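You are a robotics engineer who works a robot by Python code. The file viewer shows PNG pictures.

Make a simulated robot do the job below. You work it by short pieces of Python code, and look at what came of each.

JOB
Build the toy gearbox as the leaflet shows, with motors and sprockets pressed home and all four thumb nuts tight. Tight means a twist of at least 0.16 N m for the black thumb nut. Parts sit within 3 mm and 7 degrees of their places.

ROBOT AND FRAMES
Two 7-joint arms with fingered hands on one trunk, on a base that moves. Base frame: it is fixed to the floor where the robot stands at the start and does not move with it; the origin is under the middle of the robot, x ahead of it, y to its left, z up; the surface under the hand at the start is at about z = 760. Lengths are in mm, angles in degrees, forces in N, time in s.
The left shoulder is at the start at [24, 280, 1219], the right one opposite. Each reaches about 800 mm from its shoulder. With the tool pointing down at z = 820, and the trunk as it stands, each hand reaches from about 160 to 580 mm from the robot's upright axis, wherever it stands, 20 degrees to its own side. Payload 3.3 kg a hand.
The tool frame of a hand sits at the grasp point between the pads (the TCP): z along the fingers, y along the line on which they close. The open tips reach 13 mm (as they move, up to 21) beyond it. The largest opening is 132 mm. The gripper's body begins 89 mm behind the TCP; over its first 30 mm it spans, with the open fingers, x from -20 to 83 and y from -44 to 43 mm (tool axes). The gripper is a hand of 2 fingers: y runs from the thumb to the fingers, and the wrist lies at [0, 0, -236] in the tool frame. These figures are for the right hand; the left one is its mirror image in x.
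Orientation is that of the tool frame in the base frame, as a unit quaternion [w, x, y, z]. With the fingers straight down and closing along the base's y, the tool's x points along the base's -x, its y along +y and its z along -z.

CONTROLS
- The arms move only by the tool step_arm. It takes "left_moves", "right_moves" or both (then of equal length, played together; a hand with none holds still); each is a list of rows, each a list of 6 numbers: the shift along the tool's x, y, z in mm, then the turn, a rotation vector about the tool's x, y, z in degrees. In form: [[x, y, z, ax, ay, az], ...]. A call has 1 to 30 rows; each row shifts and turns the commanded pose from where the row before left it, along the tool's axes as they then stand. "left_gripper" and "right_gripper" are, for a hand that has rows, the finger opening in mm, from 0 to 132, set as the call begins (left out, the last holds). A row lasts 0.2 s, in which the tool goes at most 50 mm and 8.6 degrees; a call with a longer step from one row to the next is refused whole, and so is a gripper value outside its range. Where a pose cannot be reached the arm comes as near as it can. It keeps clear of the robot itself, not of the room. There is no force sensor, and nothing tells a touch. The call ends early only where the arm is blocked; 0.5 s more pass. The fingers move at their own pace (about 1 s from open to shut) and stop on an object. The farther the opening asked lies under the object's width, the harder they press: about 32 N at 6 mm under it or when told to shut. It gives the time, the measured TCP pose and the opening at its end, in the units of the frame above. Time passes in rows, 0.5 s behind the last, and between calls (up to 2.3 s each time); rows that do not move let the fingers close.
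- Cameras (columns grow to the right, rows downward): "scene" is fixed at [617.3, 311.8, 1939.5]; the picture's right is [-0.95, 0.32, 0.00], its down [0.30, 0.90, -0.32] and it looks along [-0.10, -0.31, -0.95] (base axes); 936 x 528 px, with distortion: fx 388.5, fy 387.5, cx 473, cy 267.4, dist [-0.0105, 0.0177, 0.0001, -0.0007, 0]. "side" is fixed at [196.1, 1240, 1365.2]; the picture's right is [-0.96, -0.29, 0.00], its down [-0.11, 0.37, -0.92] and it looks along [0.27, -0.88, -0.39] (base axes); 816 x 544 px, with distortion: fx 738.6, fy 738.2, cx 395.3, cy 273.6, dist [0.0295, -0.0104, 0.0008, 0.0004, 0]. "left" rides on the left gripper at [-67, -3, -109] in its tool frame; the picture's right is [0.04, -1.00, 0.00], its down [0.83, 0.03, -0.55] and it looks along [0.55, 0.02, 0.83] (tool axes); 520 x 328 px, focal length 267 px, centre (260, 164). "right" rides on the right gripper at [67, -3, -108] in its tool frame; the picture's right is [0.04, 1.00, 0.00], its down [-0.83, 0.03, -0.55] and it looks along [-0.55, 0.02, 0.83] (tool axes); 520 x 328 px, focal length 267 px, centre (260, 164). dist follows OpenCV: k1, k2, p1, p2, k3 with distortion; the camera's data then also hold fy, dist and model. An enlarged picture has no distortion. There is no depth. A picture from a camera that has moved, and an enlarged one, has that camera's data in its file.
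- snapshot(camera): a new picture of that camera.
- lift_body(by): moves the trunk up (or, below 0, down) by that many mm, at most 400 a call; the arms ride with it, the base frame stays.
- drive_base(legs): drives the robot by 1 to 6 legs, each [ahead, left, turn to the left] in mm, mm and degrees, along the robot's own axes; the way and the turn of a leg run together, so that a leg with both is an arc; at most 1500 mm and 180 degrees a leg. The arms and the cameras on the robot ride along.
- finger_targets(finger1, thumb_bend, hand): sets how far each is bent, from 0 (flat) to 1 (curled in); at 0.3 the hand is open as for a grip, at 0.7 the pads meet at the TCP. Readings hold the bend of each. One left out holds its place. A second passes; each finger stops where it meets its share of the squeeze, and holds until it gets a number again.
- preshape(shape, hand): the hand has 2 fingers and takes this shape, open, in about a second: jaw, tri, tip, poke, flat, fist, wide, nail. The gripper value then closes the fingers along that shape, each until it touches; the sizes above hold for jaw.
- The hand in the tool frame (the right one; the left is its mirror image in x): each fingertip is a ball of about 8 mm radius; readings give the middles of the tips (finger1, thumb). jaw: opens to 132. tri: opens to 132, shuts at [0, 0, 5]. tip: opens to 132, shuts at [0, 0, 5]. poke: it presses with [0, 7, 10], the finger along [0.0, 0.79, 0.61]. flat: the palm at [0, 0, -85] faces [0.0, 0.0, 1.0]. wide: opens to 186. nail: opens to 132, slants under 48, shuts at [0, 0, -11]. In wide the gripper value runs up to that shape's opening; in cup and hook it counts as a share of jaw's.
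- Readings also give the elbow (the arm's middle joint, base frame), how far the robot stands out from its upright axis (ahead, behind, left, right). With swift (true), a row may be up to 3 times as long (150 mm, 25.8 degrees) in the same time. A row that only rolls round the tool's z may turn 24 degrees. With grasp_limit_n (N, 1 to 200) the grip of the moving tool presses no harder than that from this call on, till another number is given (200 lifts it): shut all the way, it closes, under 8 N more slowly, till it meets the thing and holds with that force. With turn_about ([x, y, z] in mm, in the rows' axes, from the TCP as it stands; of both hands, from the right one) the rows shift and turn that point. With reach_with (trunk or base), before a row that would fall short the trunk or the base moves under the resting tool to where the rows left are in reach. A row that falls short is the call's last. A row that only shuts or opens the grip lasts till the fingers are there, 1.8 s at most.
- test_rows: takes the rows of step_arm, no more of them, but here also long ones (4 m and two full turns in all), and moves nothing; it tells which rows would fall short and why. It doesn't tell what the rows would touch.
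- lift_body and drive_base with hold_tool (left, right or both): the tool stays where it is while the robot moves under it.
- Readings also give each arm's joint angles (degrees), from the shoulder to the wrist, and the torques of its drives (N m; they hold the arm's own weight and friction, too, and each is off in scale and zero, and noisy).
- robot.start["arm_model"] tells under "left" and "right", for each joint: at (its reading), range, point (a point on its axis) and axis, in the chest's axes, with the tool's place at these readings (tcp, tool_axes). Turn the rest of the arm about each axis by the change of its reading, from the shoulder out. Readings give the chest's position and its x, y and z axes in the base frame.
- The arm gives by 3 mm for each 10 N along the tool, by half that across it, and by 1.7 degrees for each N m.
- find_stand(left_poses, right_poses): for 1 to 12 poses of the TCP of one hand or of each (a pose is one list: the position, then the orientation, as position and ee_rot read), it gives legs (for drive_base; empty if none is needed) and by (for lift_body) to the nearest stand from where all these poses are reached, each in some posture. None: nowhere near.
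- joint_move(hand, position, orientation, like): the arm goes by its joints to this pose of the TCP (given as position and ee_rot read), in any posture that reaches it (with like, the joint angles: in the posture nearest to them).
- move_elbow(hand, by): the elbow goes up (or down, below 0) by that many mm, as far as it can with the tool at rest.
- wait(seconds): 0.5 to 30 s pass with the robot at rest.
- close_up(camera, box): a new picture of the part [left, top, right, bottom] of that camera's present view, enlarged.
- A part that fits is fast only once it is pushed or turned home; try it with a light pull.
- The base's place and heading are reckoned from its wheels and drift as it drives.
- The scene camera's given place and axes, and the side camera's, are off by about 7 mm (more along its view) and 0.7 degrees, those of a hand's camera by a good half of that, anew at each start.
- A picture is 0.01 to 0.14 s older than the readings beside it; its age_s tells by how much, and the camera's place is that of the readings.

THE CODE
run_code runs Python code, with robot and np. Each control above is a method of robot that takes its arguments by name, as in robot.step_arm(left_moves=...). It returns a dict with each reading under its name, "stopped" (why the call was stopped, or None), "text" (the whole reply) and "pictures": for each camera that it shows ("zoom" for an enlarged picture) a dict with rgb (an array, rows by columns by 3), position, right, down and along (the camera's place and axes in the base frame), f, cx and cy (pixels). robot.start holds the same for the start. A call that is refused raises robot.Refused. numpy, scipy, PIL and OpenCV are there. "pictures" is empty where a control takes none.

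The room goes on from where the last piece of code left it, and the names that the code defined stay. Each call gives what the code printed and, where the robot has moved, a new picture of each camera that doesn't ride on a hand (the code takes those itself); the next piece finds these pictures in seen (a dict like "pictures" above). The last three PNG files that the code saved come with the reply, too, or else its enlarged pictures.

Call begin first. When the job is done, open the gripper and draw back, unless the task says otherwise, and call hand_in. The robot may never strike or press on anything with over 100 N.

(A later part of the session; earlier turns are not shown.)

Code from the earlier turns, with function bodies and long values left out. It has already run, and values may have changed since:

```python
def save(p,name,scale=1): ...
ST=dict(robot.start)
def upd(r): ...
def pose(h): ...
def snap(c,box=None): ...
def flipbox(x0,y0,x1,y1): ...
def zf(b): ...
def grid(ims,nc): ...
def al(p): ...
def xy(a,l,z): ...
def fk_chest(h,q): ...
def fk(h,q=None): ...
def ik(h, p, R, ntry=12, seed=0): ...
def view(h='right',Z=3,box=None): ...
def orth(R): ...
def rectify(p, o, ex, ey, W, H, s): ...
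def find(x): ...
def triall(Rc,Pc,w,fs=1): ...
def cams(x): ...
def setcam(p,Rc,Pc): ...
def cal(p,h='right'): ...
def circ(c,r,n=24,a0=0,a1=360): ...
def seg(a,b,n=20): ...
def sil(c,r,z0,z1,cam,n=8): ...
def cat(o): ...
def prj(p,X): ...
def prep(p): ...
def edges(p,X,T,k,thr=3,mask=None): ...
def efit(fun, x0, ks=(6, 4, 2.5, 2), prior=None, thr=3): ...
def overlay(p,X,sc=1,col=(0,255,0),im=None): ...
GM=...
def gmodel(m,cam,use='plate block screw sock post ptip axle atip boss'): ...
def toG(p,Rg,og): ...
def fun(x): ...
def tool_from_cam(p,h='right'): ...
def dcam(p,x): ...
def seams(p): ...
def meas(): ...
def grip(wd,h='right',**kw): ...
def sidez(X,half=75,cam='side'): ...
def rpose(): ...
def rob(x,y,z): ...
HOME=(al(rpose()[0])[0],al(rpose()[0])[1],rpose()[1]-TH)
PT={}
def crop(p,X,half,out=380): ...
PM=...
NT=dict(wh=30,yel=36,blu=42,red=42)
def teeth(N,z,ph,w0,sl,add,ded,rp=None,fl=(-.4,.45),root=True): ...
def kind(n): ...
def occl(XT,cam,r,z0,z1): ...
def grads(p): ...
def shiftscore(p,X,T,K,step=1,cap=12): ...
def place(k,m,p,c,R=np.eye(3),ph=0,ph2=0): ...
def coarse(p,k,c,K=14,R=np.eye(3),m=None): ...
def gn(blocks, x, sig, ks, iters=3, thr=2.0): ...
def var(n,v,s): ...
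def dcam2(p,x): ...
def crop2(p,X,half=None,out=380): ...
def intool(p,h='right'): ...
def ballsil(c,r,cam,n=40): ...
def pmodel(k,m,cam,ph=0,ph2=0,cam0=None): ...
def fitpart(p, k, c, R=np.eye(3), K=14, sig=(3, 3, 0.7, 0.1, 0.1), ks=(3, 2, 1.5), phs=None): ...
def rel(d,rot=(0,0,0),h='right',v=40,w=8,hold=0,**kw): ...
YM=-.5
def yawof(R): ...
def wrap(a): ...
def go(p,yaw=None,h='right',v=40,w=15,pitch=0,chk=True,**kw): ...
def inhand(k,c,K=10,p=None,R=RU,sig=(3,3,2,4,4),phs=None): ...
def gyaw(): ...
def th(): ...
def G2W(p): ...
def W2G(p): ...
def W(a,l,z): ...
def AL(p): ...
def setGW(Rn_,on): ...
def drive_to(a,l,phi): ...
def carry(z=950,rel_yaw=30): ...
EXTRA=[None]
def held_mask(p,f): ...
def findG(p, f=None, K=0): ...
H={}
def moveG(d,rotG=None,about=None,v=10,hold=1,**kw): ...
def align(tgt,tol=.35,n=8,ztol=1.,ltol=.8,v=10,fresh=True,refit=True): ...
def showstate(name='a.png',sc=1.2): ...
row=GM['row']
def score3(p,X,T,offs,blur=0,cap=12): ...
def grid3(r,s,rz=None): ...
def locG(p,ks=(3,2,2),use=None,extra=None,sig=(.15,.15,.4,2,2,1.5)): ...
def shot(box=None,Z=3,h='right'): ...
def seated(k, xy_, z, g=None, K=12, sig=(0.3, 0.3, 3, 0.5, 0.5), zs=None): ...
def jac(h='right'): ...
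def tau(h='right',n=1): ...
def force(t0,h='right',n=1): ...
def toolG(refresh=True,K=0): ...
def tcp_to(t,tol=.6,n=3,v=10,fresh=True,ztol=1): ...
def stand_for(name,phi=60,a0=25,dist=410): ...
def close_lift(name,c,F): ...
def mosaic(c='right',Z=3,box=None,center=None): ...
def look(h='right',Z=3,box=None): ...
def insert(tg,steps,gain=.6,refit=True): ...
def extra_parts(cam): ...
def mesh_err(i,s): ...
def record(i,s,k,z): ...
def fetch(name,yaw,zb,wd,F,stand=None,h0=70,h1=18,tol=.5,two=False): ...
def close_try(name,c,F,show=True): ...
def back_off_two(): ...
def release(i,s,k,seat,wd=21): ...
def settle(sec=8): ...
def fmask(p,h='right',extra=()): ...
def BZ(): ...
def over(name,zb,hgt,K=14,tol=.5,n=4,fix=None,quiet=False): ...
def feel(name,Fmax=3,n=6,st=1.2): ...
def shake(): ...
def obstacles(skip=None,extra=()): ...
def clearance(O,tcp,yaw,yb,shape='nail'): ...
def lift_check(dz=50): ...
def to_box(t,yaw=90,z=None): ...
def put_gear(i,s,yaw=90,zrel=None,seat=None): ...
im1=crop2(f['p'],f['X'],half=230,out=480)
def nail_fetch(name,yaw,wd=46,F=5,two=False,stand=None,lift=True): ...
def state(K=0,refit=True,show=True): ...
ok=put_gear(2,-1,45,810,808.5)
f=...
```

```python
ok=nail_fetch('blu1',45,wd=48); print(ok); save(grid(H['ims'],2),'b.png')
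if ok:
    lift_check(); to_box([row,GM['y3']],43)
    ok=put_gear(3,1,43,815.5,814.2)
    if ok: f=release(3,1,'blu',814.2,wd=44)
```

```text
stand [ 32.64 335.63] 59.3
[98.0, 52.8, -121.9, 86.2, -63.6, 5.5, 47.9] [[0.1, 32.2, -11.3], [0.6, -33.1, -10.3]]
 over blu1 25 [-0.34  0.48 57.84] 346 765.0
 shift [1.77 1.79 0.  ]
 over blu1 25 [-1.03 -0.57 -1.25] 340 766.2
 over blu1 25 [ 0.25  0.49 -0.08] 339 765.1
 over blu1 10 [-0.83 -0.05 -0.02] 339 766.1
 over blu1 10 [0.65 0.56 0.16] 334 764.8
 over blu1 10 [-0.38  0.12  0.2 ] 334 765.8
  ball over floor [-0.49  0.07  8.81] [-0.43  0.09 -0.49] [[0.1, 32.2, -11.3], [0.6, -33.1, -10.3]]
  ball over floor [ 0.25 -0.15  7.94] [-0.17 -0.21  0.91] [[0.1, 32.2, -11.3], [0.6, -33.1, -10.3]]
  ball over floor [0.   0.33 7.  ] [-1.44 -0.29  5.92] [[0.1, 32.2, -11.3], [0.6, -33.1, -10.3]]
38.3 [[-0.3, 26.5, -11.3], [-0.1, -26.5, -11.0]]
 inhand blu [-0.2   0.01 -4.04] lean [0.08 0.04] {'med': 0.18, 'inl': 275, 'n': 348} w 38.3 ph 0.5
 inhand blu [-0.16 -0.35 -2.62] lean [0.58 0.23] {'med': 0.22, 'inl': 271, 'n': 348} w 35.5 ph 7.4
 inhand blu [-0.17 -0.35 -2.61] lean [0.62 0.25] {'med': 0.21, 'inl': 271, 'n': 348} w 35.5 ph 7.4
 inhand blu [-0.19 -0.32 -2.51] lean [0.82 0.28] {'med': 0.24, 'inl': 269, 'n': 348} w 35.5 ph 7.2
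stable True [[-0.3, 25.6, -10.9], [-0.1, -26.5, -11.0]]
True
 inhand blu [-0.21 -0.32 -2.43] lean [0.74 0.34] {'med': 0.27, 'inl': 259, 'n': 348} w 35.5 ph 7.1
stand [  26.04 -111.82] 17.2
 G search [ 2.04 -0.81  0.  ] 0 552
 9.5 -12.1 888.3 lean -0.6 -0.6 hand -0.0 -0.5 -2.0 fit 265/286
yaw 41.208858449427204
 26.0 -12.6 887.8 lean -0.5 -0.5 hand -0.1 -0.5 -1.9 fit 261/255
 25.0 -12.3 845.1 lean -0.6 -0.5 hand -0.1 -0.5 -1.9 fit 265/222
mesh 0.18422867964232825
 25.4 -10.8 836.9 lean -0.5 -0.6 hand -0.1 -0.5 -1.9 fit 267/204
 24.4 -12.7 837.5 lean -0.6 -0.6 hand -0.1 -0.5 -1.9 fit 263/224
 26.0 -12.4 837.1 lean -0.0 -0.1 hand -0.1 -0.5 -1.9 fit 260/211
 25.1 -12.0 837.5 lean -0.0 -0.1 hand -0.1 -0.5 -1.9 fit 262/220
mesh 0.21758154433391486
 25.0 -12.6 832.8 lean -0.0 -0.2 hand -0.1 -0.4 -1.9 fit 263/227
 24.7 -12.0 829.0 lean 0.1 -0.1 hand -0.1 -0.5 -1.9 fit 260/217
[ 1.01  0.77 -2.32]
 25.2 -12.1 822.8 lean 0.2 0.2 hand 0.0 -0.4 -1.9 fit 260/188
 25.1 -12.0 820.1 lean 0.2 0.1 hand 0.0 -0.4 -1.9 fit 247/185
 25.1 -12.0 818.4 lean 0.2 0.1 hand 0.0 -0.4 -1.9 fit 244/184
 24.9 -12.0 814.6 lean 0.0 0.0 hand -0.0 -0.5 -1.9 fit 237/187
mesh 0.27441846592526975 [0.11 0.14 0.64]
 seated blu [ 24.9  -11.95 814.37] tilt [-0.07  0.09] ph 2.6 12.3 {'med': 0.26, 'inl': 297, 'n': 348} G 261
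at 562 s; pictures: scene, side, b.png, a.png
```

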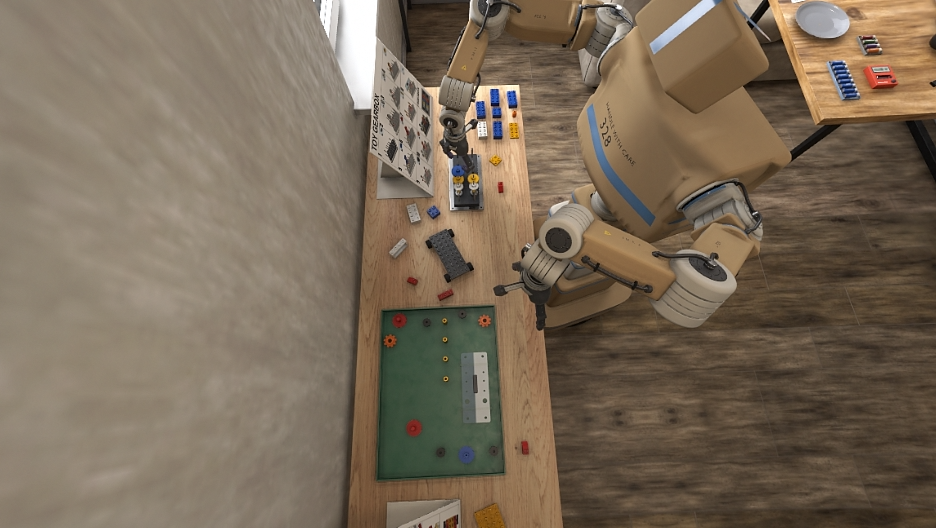

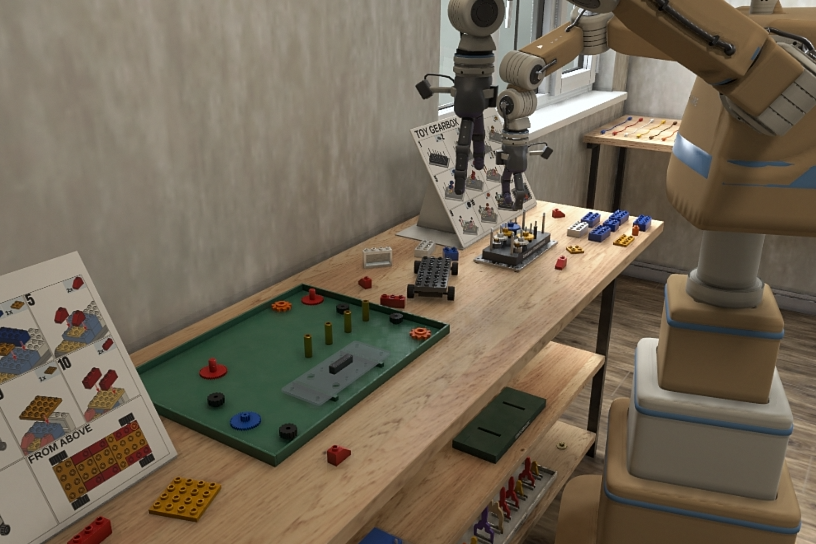

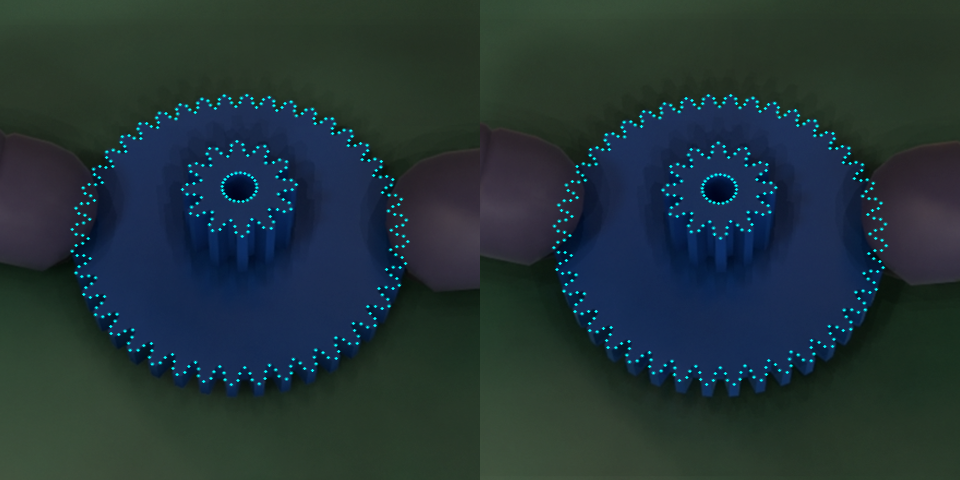

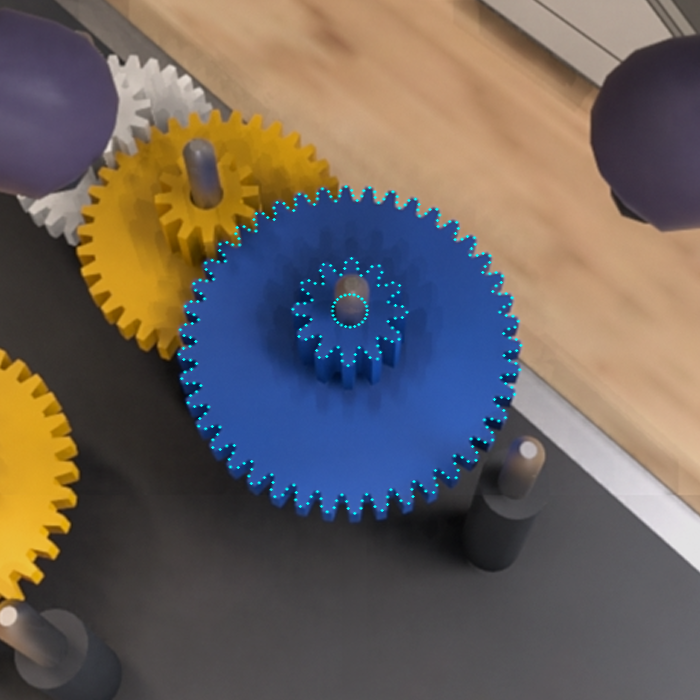

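```python
print(AL(PT['blu2']),AL(PT['nut3']),AL(PT['nut4']))
ok=nail_fetch('blu2',116,wd=48); print(ok)
if ok:
    lift_check(); to_box([-row,GM['y3']],43)
    ok=put_gear(3,-1,43,815.5,814.2)
    if ok: f=release(3,-1,'blu',814.2,wd=44)
else: save(grid(H['ims'],2),'b.png')
```

```text
[515.87 613.12 765.92] [584.61 604.12 765.92] [440.79 606.51 765.92]
stand [ 31.73 411.17] 59.7
[99.6, 35.5, -124.9, 90.4, -60.0, 6.4, -1.3] [[0.1, 31.1, -10.5], [-0.7, -32.2, -10.8]]
 over blu2 25 [ 1.67 -2.88 57.04] 330 765.5
 shift [ 2.41 -1.26  0.  ]
 over blu2 25 [-0.35  0.64 -0.99] 330 765.4
 over blu2 10 [ 0.34  0.66 -0.2 ] 326 764.7
 over blu2 10 [ 0.94 -0.55  0.06] 326 765.3
 over blu2 10 [-0.48 -0.32 -0.4 ] 328 765.6
  ball over floor [-0.87  0.4   8.97] [ 0.49 -0.51  1.16] [[0.1, 31.1, -10.5], [-0.7, -32.2, -10.8]]
  ball over floor [-0.57 -0.22  7.07] [ 0.09  0.01 -0.56] [[0.1, 31.1, -10.5], [-0.7, -32.2, -10.8]]
  ball over floor [0.35 0.03 6.93] [-0.09 -0.81  2.53] [[0.1, 31.1, -10.5], [-0.7, -32.2, -10.8]]
  ball over floor [0.41 0.21 6.39] [-0.99 -1.14  7.54] [[0.1, 31.1, -10.5], [0.0, -32.4, -12.7]]
38.8 [[0.0, 26.8, -10.6], [0.4, -25.7, -11.4]]
 inhand blu [ 0.64 -0.07 -4.28] lean [0.03 0.12] {'med': 0.18, 'inl': 269, 'n': 348} w 38.8 ph 3.6
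 inhand blu [ 0.6  -0.69 -2.93] lean [0.07 0.01] {'med': 0.2, 'inl': 276, 'n': 348} w 36.2 ph 2.4
 inhand blu [ 0.59 -0.69 -2.9 ] lean [0.07 0.01] {'med': 0.2, 'inl': 271, 'n': 348} w 36.2 ph 2.4
 inhand blu [ 0.62 -0.23 -2.31] lean [-0.02  0.72] {'med': 0.18, 'inl': 275, 'n': 348} w 35.4 ph 2.4
stable False [[0.2, 25.6, -11.1], [-0.2, -26.6, -10.6]]
False
at 585 s; pictures: scene, side, b.png
```

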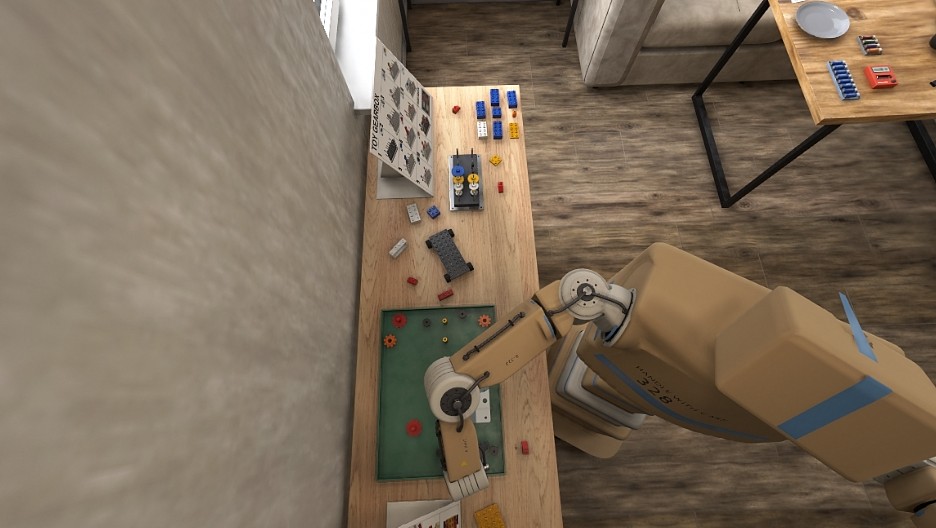

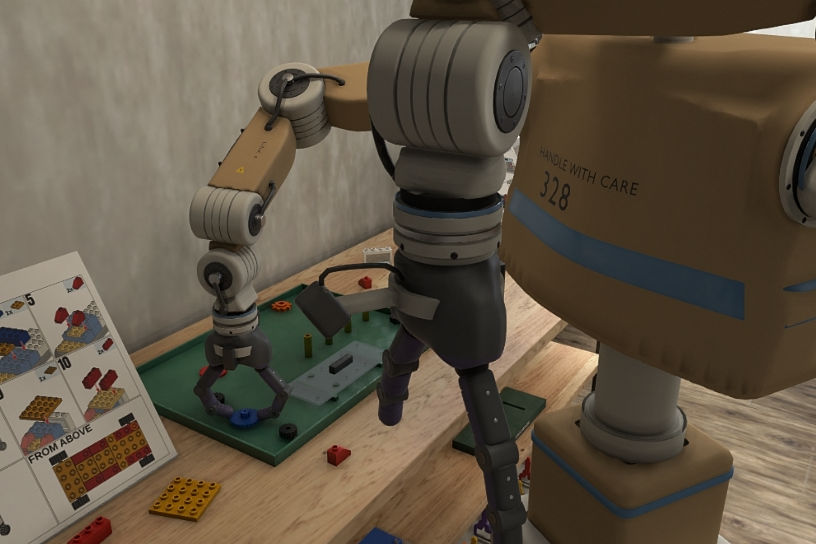

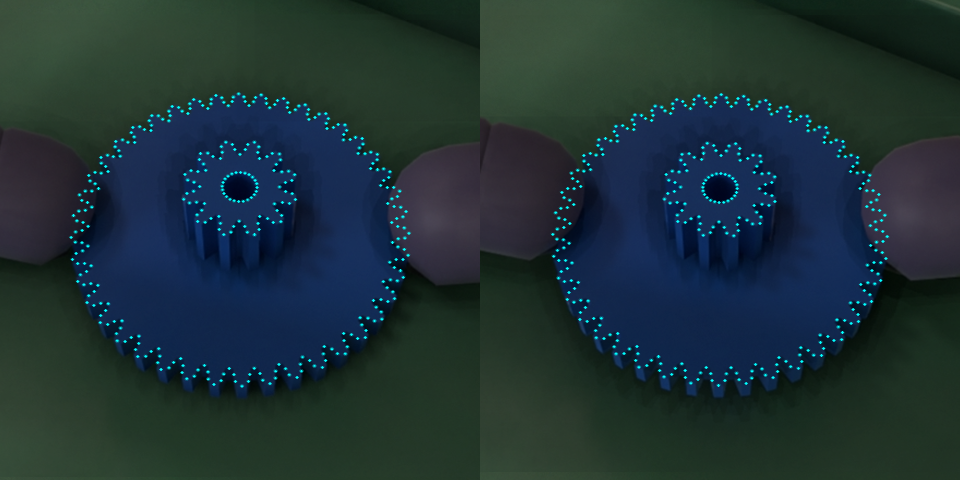

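```python
rel([0,0,-3]); ok=shake() and shake()
if ok:
    lift_check(); to_box([-row,GM['y3']],43)
    ok=put_gear(3,-1,43,815.5,814.2)
    if ok: f=release(3,-1,'blu',814.2,wd=44)
```

```text
inhand blu [ 0.59 -0.24 -2.2 ] lean [-0.06  0.75] {'med': 0.2, 'inl': 271, 'n': 348} w 35.4 ph 2.3
stable True [[0.2, 25.6, -11.1], [-0.2, -26.6, -10.6]]
 inhand blu [ 0.59 -0.24 -2.17] lean [-0.1   0.75] {'med': 0.21, 'inl': 270, 'n': 348} w 35.4 ph 2.2
stable True [[0.2, 25.6, -11.1], [-0.2, -26.6, -10.6]]
 inhand blu [ 0.62 -0.25 -2.12] lean [-0.46  0.76] {'med': 0.29, 'inl': 254, 'n': 348} w 35.4 ph 2.2
stand [  28.44 -111.11] 17.2
 G search [-2.75 -4.54  0.  ] -0.8999999999999999 441
 -8.1 -6.1 887.8 lean -0.7 1.8 hand 0.5 -0.4 -1.9 fit 263/265
yaw 42.62690096365432
 -23.6 -12.2 888.1 lean -1.2 1.3 hand 0.4 -0.3 -1.8 fit 262/273
 -27.3 -12.1 844.8 lean -0.0 0.1 hand 0.4 -0.4 -1.8 fit 250/283
 -24.9 -11.9 847.3 lean -0.0 0.0 hand 0.4 -0.4 -1.8 fit 256/282
mesh 0.009123100182525157
 -25.3 -11.6 836.9 lean -0.0 0.1 hand 0.4 -0.4 -1.8 fit 262/250
 -25.3 -11.6 837.0 lean -0.0 -0.0 hand 0.4 -0.4 -1.8 fit 257/252
 -24.8 -12.7 837.1 lean 0.8 -0.8 hand 0.4 -0.8 -1.8 fit 259/265
 -25.3 -12.3 837.8 lean 0.3 -0.4 hand 0.4 -0.8 -1.8 fit 252/247
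 -25.2 -12.2 836.3 lean 0.3 -0.3 hand 0.4 -0.8 -1.8 fit 247/260
mesh 0.05454312148893781
 -25.1 -11.9 833.2 lean 0.4 -0.3 hand 0.4 -0.8 -1.8 fit 257/255
 -25.0 -12.4 830.8 lean 0.4 -0.4 hand 0.4 -0.9 -1.9 fit 266/251
[-0.08  0.77 -0.01]
 -25.2 -12.3 826.2 lean 0.4 -0.4 hand 0.5 -1.0 -1.9 fit 274/243
 -25.0 -12.2 822.9 lean 0.3 -0.6 hand 0.5 -1.0 -1.9 fit 269/238
 -25.5 -12.0 820.0 lean 0.6 -0.7 hand 0.5 -1.3 -1.9 fit 258/243
 -25.4 -11.9 817.6 lean 0.6 -0.5 hand 0.5 -1.0 -1.9 fit 252/237
 -25.3 -11.9 816.1 lean 0.6 -0.5 hand 0.5 -1.0 -2.0 fit 244/226
mesh 0.1408141206301865 [ 0.05 -0.42 -1.05]
 seated blu [-25.29 -12.07 814.77] tilt [ 0.14 -0.3 ] ph 1.8 28.5 {'med': 0.19, 'inl': 299, 'n': 348} G 324
at 618 s; pictures: scene, side, a.png
```

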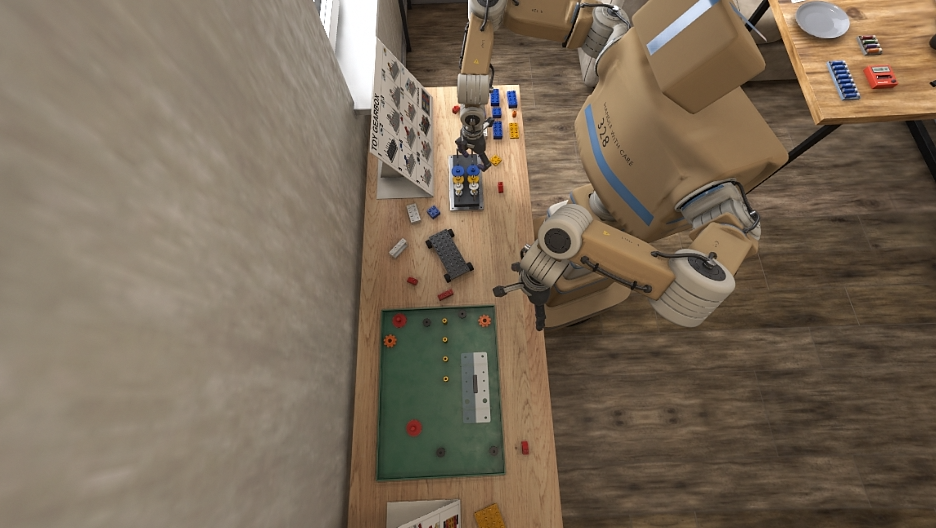

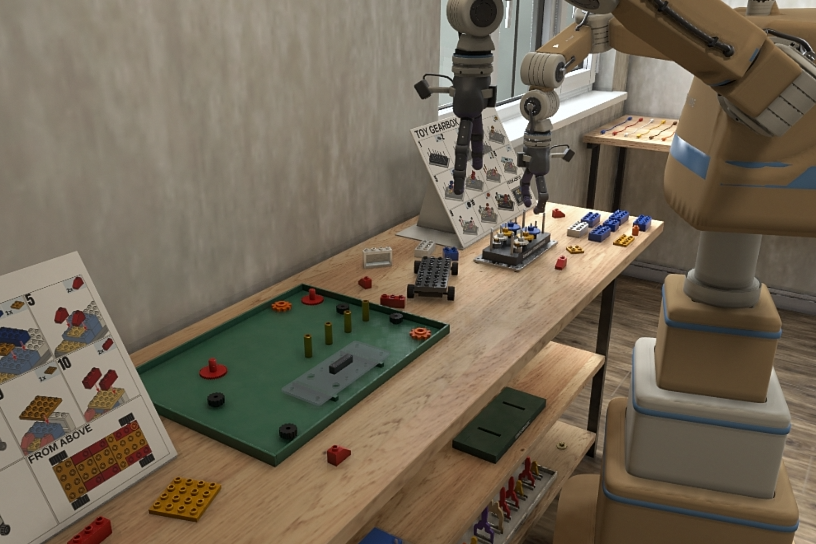

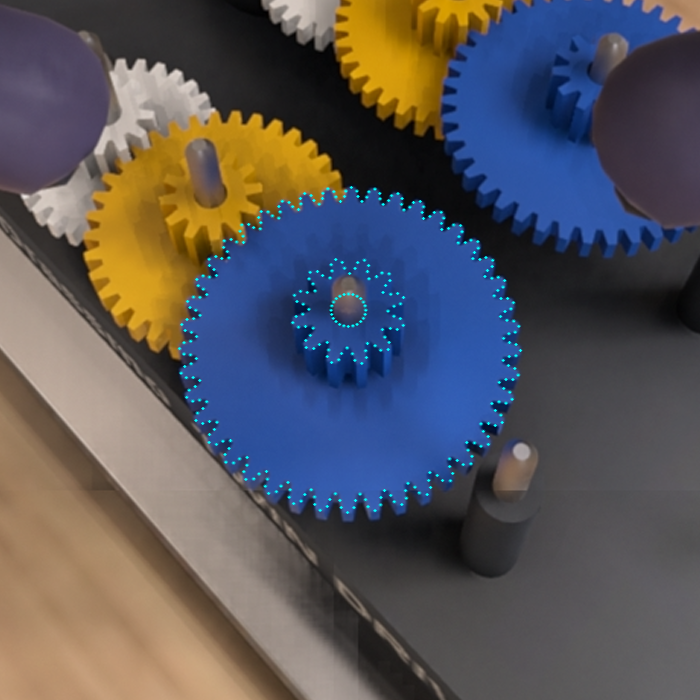

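```python
rel([0,0,-30]); upd(robot.preshape(shape='jaw',hand='right')); grip(44)
c=fetch('red2',90,18,24,10,two=True,tol=.5); ok=close_try('red2',c,10)
if ok: ok=shake()
print(ok)
```

```text
stand [ 33.21 294.62] 60.5
stand [ 27.16 512.84] 59.9
[108.4, 68.7, -128.8, 86.8, -68.0, 7.1, -12.7]
 over red2 70 [-1.28 -3.5   0.46] 267 765.9
 over red2 70 [ 0.27 -0.81 -0.24] 267 765.7
 shift [3.51 0.18 0.  ]
 over red2 18 [-0.32  0.5   0.97] 220 765.0
 over red2 0 [ 0.09  0.26 -0.06] 181 765.2
9.5 [[0.0, 12.4, 4.3], [-0.2, -11.5, 4.1]] [-0.18 -0.2  -0.52]
 inhand red [-0.48 -0.23 22.27] lean [0.2  1.29] {'med': 0.22, 'inl': 144, 'n': 300} w 9.5 ph 5.4
 inhand red [-0.56 -0.23 22.57] lean [0.2  1.06] {'med': 0.23, 'inl': 142, 'n': 300} w 8.7 ph 5.4
 inhand red [-0.63 -0.26 22.83] lean [-0.06  1.15] {'med': 0.32, 'inl': 141, 'n': 300} w 8.7 ph 5.4
held True
 inhand red [-0.65 -0.28 22.84] lean [-0.13  1.21] {'med': 0.31, 'inl': 139, 'n': 300} w 8.7 ph 5.2
stable True [[0.0, 12.4, 4.3], [-0.2, -11.5, 4.1]]
True
at 646 s; pictures: scene, side, a.png
```

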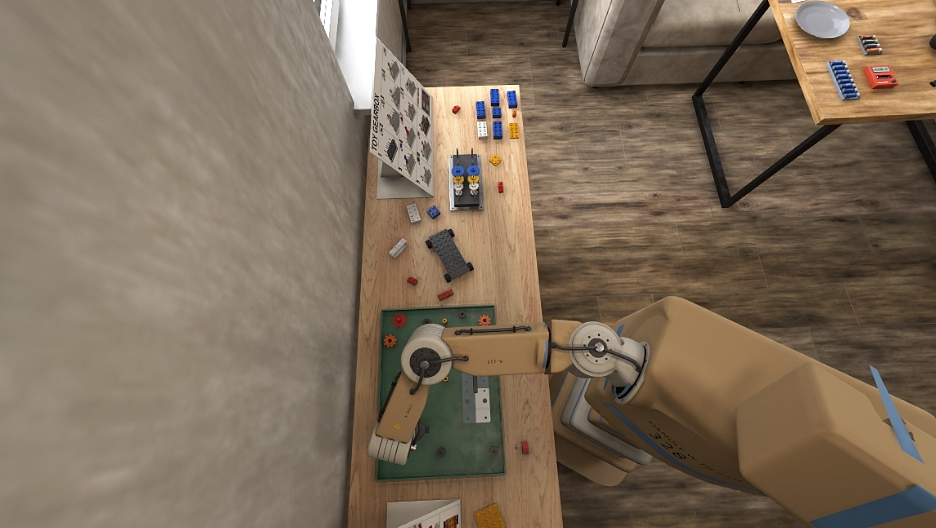

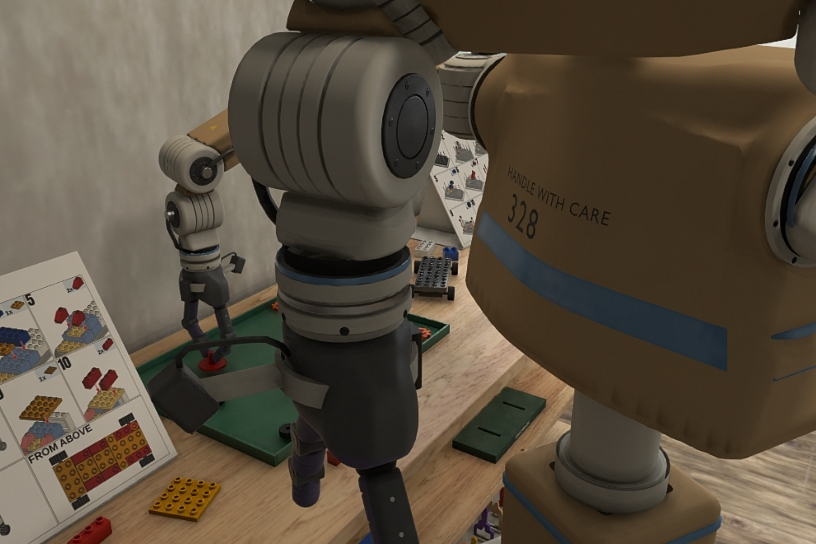

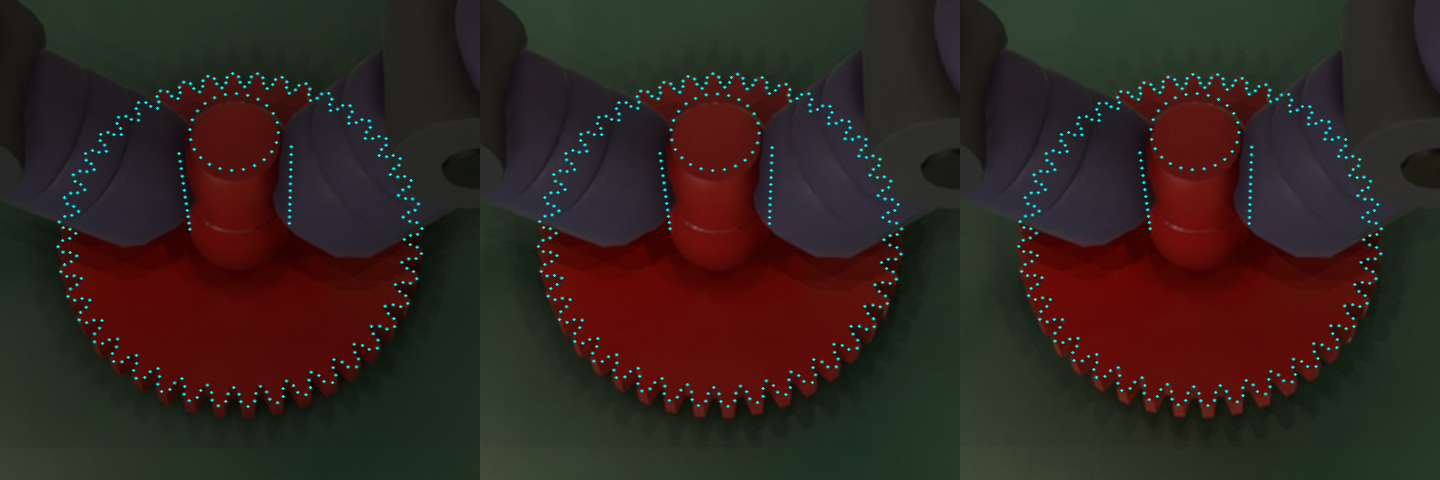

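```python
f=H['pre']; p=f['p']; zs=np.arange(-4,2,.1)
X,T=circ(f['c']+[0,0,26.3],4.63,60); S_=score3(p,X,T,np.c_[0*zs,0*zs,zs]); print('rh',26.3+zs[S_.argmax()]); PM['rh']=float(26.3+zs[S_.argmax()])
lift_check(40); back_off_two(); to_box([row,GM['y4']],90)
ok=put_gear(4,1,90,820.6,819.8)
if ok: f=release(4,1,'red',819.8,wd=22)
```

```text
rh 23.900000000000002
 inhand red [-0.7  -0.28 22.94] lean [-0.24  0.91] {'med': 0.4, 'inl': 142, 'n': 300} w 8.7 ph 5.3
stand [ 27.93 293.72] 60.1
stand [  29.12 -120.83] 16.6
 G search [ 3.58 -2.23  0.  ] 0 359
 10.8 -16.2 887.6 lean -1.0 -0.2 hand -1.0 -0.5 22.7 fit 127/193
yaw 85.76658765820757
 26.1 -40.1 887.7 lean -0.6 0.8 hand -0.9 -0.5 22.7 fit 131/278
 23.5 -41.3 845.9 lean -0.0 -0.3 hand -1.0 -0.5 22.7 fit 136/303
 26.2 -39.3 844.5 lean 0.1 -0.4 hand -0.9 -0.5 22.6 fit 139/296
mesh 0.3055114165026538
 25.1 -39.1 835.0 lean 0.1 -0.6 hand -1.0 -0.5 22.6 fit 145/315
mesh 0.3015471530622875
 24.8 -39.3 831.9 lean 0.0 -0.7 hand -1.0 -0.5 22.6 fit 141/316
 25.4 -39.3 828.8 lean 0.3 -0.2 hand -0.8 -0.5 22.5 fit 143/315
[-0.14 -0.01  0.04]
 25.1 -39.3 826.4 lean -0.1 0.8 hand -0.4 -0.6 22.5 fit 135/309
 25.0 -39.6 823.4 lean -0.3 2.2 hand 0.1 -0.7 22.4 fit 141/310
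 24.9 -39.5 820.1 lean -0.1 1.5 hand -0.1 -0.8 22.3 fit 135/298
mesh 0.4875435696742585 [ 0.8  -0.66  0.09]
 seated red [ 24.96 -39.38 820.1 ] tilt [0.46 0.  ] ph 4.6 0.0 {'med': 0.22, 'inl': 241, 'n': 300} G 321
at 670 s; pictures: scene, side, a.png
```

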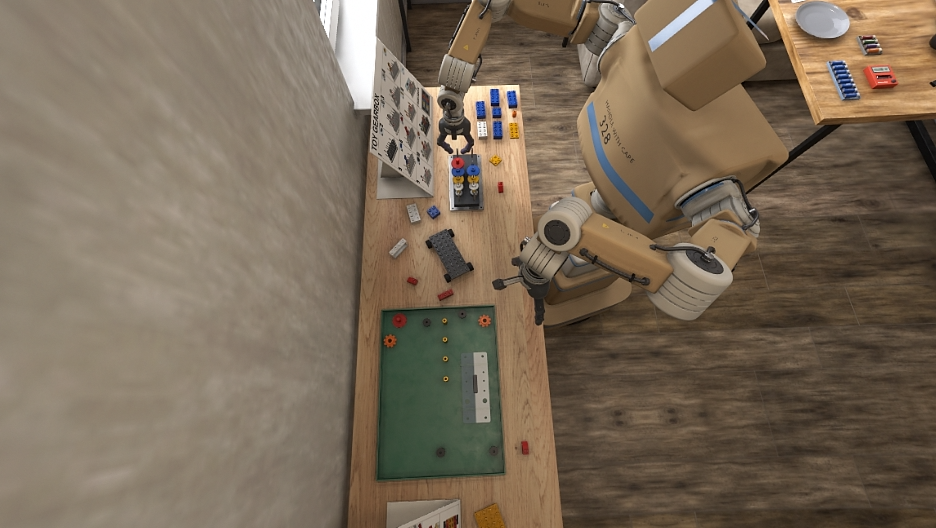

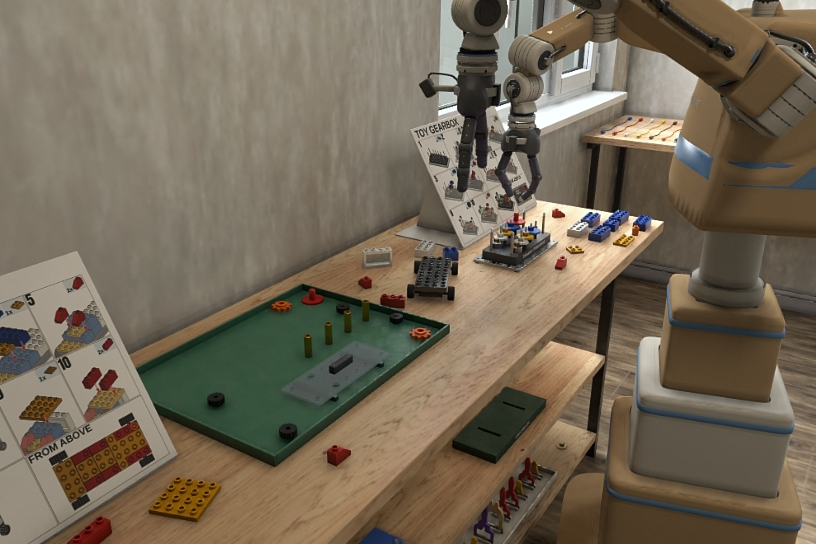

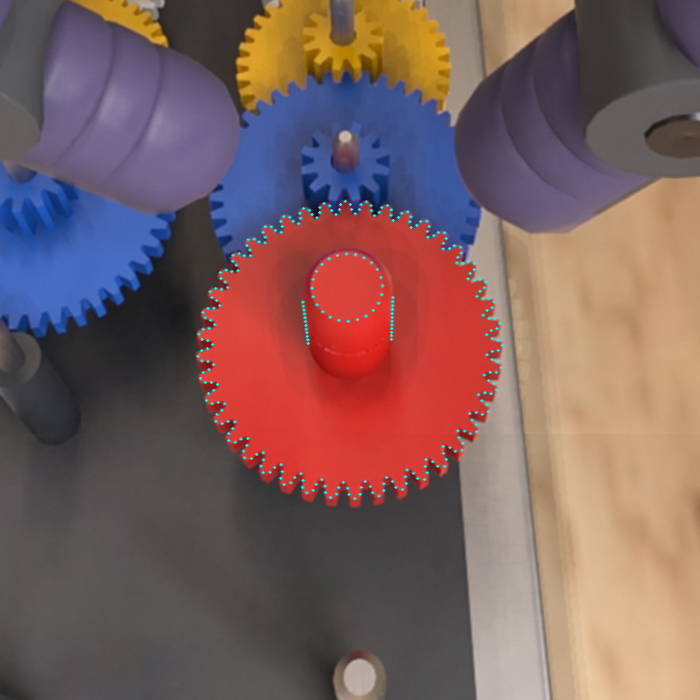

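```python
c=fetch('red1',90,17,24,10,tol=.5); ok=close_try('red1',c,10) and shake()
if ok:
    lift_check(50); to_box([-row,GM['y4']],90)
    ok=put_gear(4,-1,90,820.6,819.8)
    if ok: f=release(4,-1,'red',819.8,wd=22)
```

```text
stand [ 33.03 232.23] 59.8
go err [ 2.32 -3.75 -0.02] 0.32509598965205155 [106.6, 68.7, -129.3, 73.3, -67.1, 12.4, -24.9]
[106.6, 68.7, -129.3, 73.3, -67.1, 12.4, -24.9]
 over red1 70 [-1.69  2.2  -0.51] 289 765.0
 shift [ 0.77 -1.55  0.  ]
 over red1 18 [ 2.8  -1.81 -0.31] 252 766.0
 over red1 18 [ 0.11 -0.26  0.45] 231 765.8
 over red1 0 [-0.81 -1.03  0.67] 191 766.3
 over red1 0 [-0.9  -0.03  0.01] 195 765.0
 over red1 0 [0.63 0.62 0.15] 193 765.2
 over red1 0 [ 0.01 -0.08 -0.09] 193 765.1
10.2 [[-0.7, 12.8, 4.0], [0.0, -10.7, 4.3]] [-0.35  0.16  0.6 ]
 inhand red [ 0.06  0.44 21.36] lean [0.06 1.35] {'med': 0.16, 'inl': 154, 'n': 300} w 10.2 ph 4.4
 inhand red [-0.01  0.45 21.46] lean [0.01 1.1 ] {'med': 0.19, 'inl': 151, 'n': 300} w 10.1 ph 4.4
 inhand red [-0.11  0.46 21.75] lean [-0.2   1.07] {'med': 0.22, 'inl': 137, 'n': 300} w 10.1 ph 4.5
held True
 inhand red [-0.12  0.46 21.77] lean [-0.21  1.06] {'med': 0.19, 'inl': 136, 'n': 300} w 10.1 ph 4.5
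stable True [[-0.7, 12.8, 4.0], [0.0, -10.7, 4.3]]
 inhand red [-0.12  0.47 21.83] lean [-0.25  1.01] {'med': 0.41, 'inl': 125, 'n': 300} w 10.1 ph 4.4
stand [  30.37 -114.98] 16.4
 G search [0.29 0.71 0.  ] 0 250
 -13.3 -19.2 887.6 lean 0.3 0.2 hand -0.5 0.5 21.6 fit 117/151
yaw 90.17438176367382
go err [-1.28 -4.08 -2.4 ] 0.4011917015341672 [111.9, 35.8, -123.0, 109.1, -65.4, 9.2, -3.5]
 -24.8 -42.9 886.8 lean 0.7 0.4 hand -0.4 0.5 21.6 fit 128/245
 -24.0 -38.0 845.1 lean -0.0 0.2 hand -0.4 0.5 21.5 fit 130/275
 -25.7 -39.3 845.3 lean -0.2 0.3 hand -0.3 0.5 21.4 fit 124/267
mesh 0.3371346228829868
 -24.8 -38.2 834.7 lean -0.1 -0.2 hand -0.4 0.5 21.4 fit 133/264
 -24.7 -39.1 835.3 lean -0.0 -0.1 hand -0.4 0.5 21.3 fit 130/276
 -25.5 -39.0 834.9 lean -0.1 -0.0 hand -0.3 0.5 21.3 fit 134/267
 -25.1 -39.2 834.8 lean -1.7 0.2 hand -0.2 0.0 21.3 fit 132/271
 -25.7 -39.1 835.4 lean -0.1 0.1 hand -0.2 0.0 21.3 fit 134/258
 -24.6 -39.8 834.3 lean -0.2 0.0 hand -0.2 0.0 21.3 fit 130/274
 -25.2 -38.7 834.0 lean -0.2 0.2 hand -0.2 0.0 21.3 fit 135/263
 -25.2 -39.5 834.6 lean -0.2 0.2 hand -0.2 0.0 21.3 fit 133/267
mesh 0.310111378567969
 -25.4 -39.4 831.4 lean -0.4 1.0 hand 0.1 -0.0 21.3 fit 131/267
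 -25.4 -39.7 828.2 lean 0.5 -1.1 hand -0.6 0.1 21.3 fit 134/267
[-0.12 -0.18  1.58]
 -24.9 -39.6 825.6 lean 1.7 -1.1 hand -0.6 0.5 21.3 fit 137/259
 -25.0 -39.6 822.9 lean 1.6 -0.3 hand -0.3 0.5 21.3 fit 130/257
 -25.0 -39.3 820.3 lean 0.6 -0.2 hand -0.3 0.1 21.4 fit 128/262
mesh 0.35410583957309605 [-0.27 -0.49  1.08]
 seated red [-25.08 -39.27 820.59] tilt [ 0.22 -0.14] ph 0.0 0.0 {'med': 0.21, 'inl': 252, 'n': 300} G 295
at 720 s; pictures: scene, side, a.png
```

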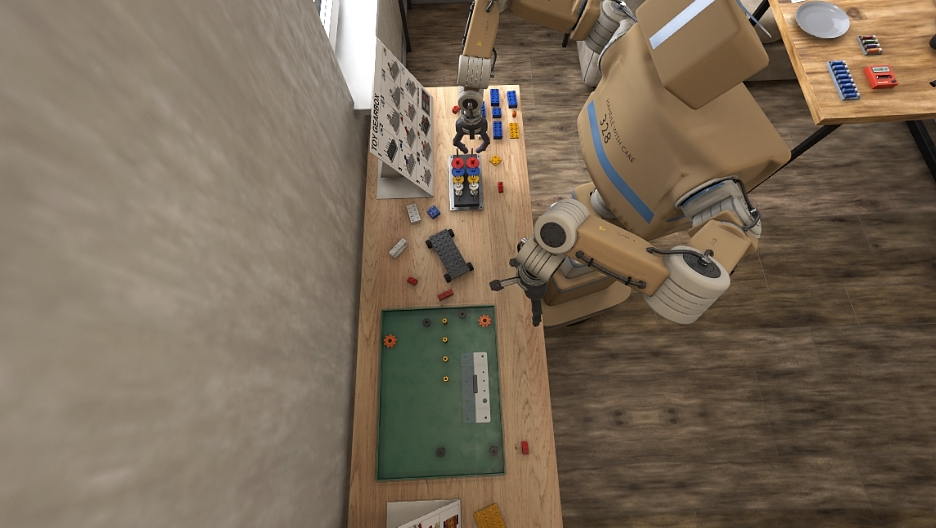

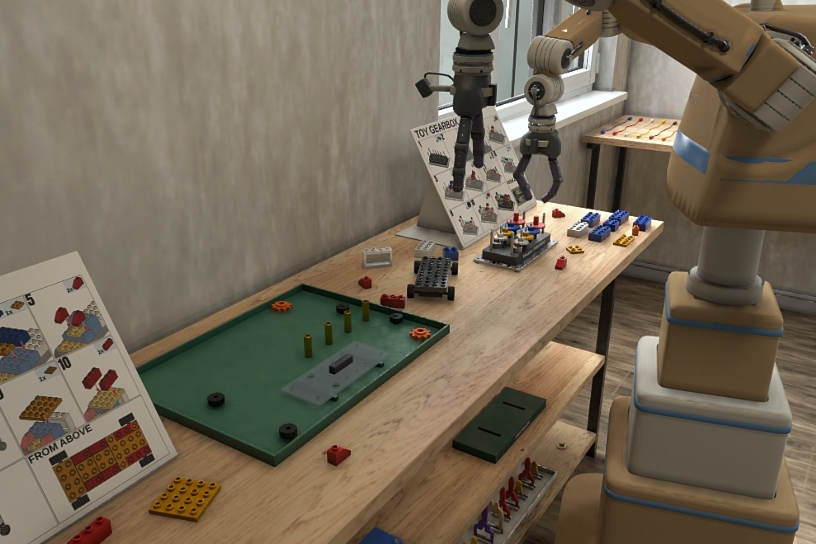

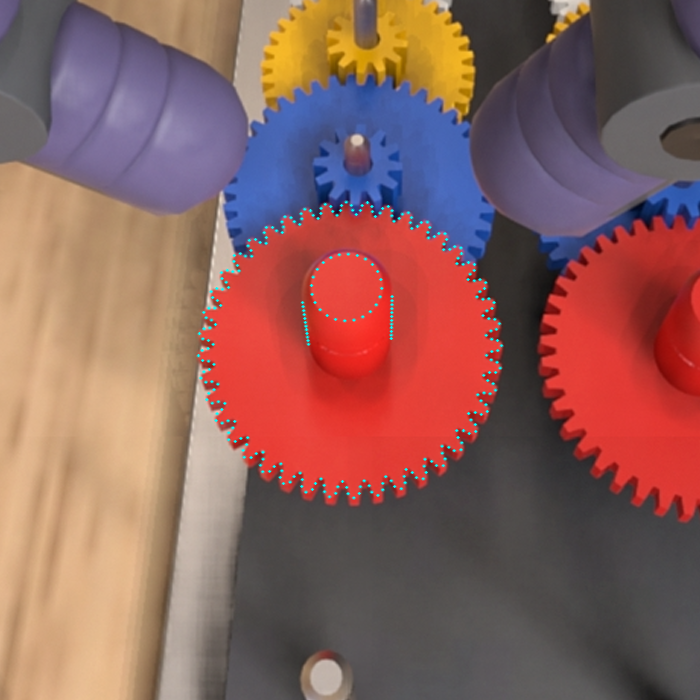

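```python
grip(110); KN=['wh','yel','blu','red']; res={}
for yaw,off in[(180,[0,0,900]),(0,[-10,0,900])]:
    go(G2W(off),gyaw()+yaw); g=findG(shot())
    import io,contextlib
    for i in(1,2,3,4):
        for s in(-1,1):
            with contextlib.redirect_stdout(io.StringIO()): f=seated(KN[i-1],[s*row,GM['y%d'%i]],803+5.6*(i-1),g=g,zs=np.arange(-3,8,.2),sig=(.05,.05,3,.3,.3))
            res.setdefault((i,s),[]).append((round(float(f['c'][2]),1),f['info']['inl']))
print(res)
gt=g
z=sidez(G2W([0,0,805])+[5,-8,0],60); save(z,'b.png'); save(g['rgb'][::-1,::-1],'a.png')
```

```text
{(1, -1): [(803.7, 185), (803.0, 187)], (1, 1): [(802.9, 200), (803.4, 191)], (2, -1): [(808.2, 217), (809.9, 217)], (2, 1): [(809.9, 205), (808.4, 199)], (3, -1): [(814.0, 232), (815.1, 232)], (3, 1): [(815.4, 234), (813.7, 235)], (4, -1): [(819.3, 228), (819.9, 260)], (4, 1): [(820.8, 261), (819.2, 246)]}
at 729 s; pictures: scene, side, b.png, a.png
```

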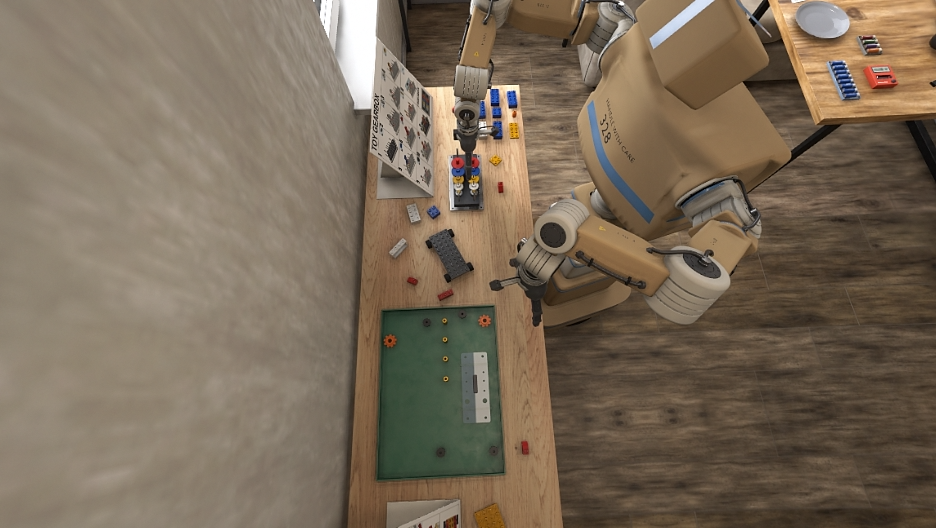

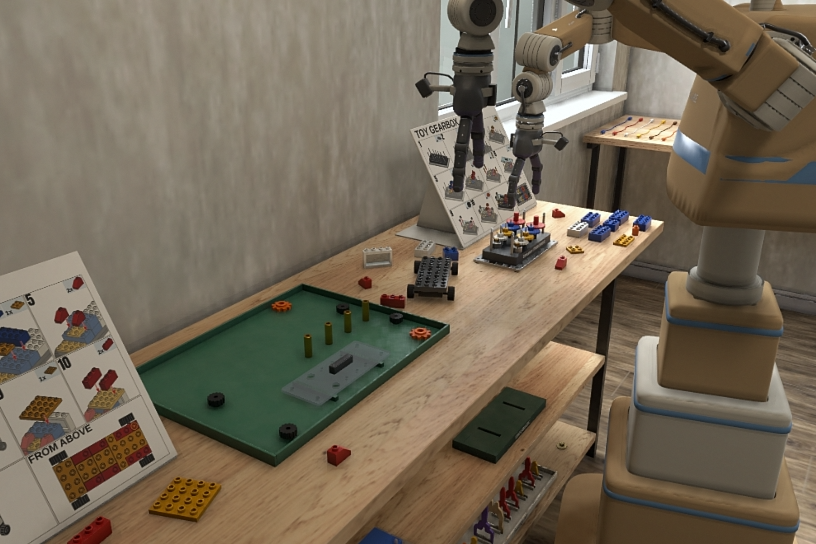

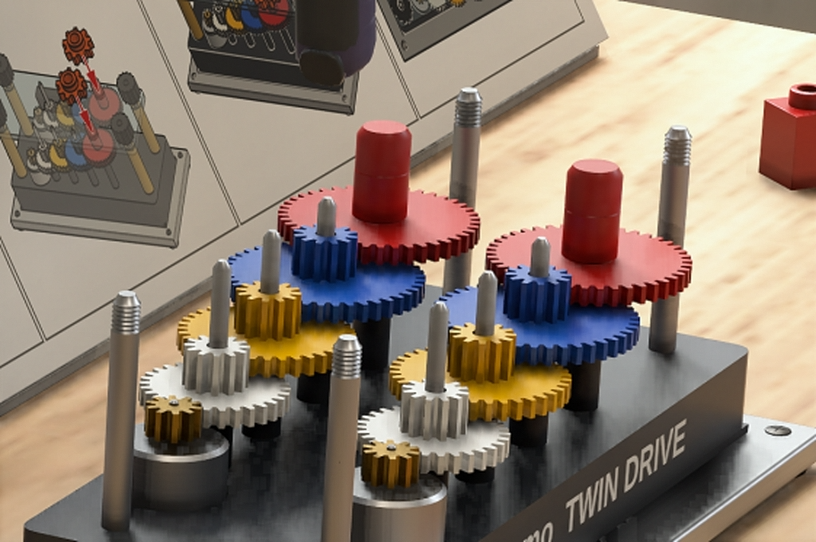

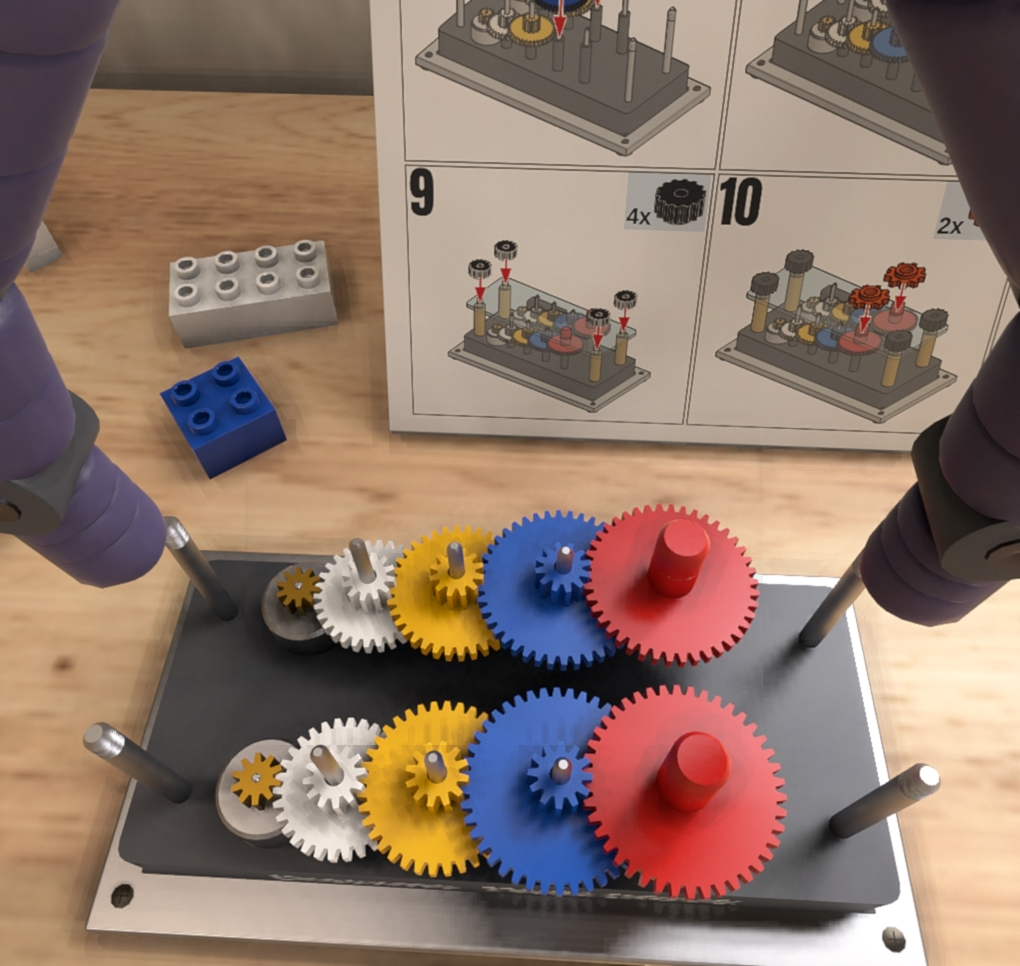

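```python
O=obstacles()
POSTS={'FL':(row,GM['yPL']),'NL':(-row,GM['yPL']),'FR':(row,GM['yPR']),'NR':(-row,GM['yPR'])}
for n,t in POSTS.items():
    Oo=O[np.hypot(O[:,0]-t[0],O[:,1]-t[1])>1]
    print(n,{y:round(float(min(clearance(Oo,np.array([*t,z]),y,b,'jaw') for z in(826,832,840) for b in(12.5,19))),1) for y in range(45,150,15)})
GUSE='plate block screw post ptip atip'
def extra_parts(cam):
    o=[]
    for s in(-1,1):
        o.append(circ([s*row,GM['yM'],771.06+PM['mh']],PM['mrt'],16,-10,190))
        for i,z0_ in((1,818),(2,823),(3,828)): o.append(sil(np.array([s*row,GM['y%d'%i],0]),GM['rA'],z0_,832,cam,4))
    return cat(o)
EXTRA[0]=extra_parts
grip(44); c=fetch('sp1',90,33,26,8,tol=.45,h0=60,h1=20); ok=close_try('sp1',c,8) and shake()
```

```text
FL {45: 9.4, 60: 12.1, 75: 3.9, 90: -1.5, 105: 3.9, 120: 12.1, 135: 9.4}
NL {45: 9.4, 60: 12.1, 75: 9.6, 90: 7.3, 105: 9.6, 120: 12.1, 135: 9.4}
FR {45: 3.1, 60: 6.3, 75: 3.9, 90: -1.5, 105: 3.9, 120: 9.0, 135: 3.6}
NR {45: 3.1, 60: 9.0, 75: 9.6, 90: 7.3, 105: 9.6, 120: 9.0, 135: 3.6}
stand [23.77 88.53] 59.5
[104.7, 44.4, -125.8, 89.5, -63.8, 9.6, 13.8]
 over sp1 60 [1.92 0.6  1.87] 98 765.4
 shift [-1.73 -0.02  0.  ]
 over sp1 20 [-1.07  0.04 -1.34] 103 766.1
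 over sp1 20 [ 0.28 -0.05  0.09] 102 764.8
 over sp1 0 [-0.12  1.03  0.54] 98 765.0
 over sp1 0 [-0.39  0.14  0.12] 99 765.6
9.5 [[0.0, 12.7, 4.7], [0.8, -11.0, 4.7]] [-0.33  0.14 -0.57]
 inhand sp [-0.89  0.18 37.39] lean [-0.81  0.6 ] {'med': 0.28, 'inl': 62, 'n': 110} w 9.5 ph 0.0
 inhand sp [-0.58 -0.1  37.3 ] lean [-1.26  0.94] {'med': 0.27, 'inl': 63, 'n': 110} w 9.5 ph 0.0
 inhand sp [-0.92  0.15 37.2 ] lean [-0.65  0.55] {'med': 0.29, 'inl': 62, 'n': 110} w 9.5 ph 0.0
held True
 inhand sp [-0.94  0.18 37.13] lean [-0.76  0.44] {'med': 0.23, 'inl': 64, 'n': 110} w 9.5 ph 0.0
stable True [[0.0, 12.7, 4.7], [0.8, -11.0, 4.7]]
at 752 s; pictures: scene, side, a.png
```

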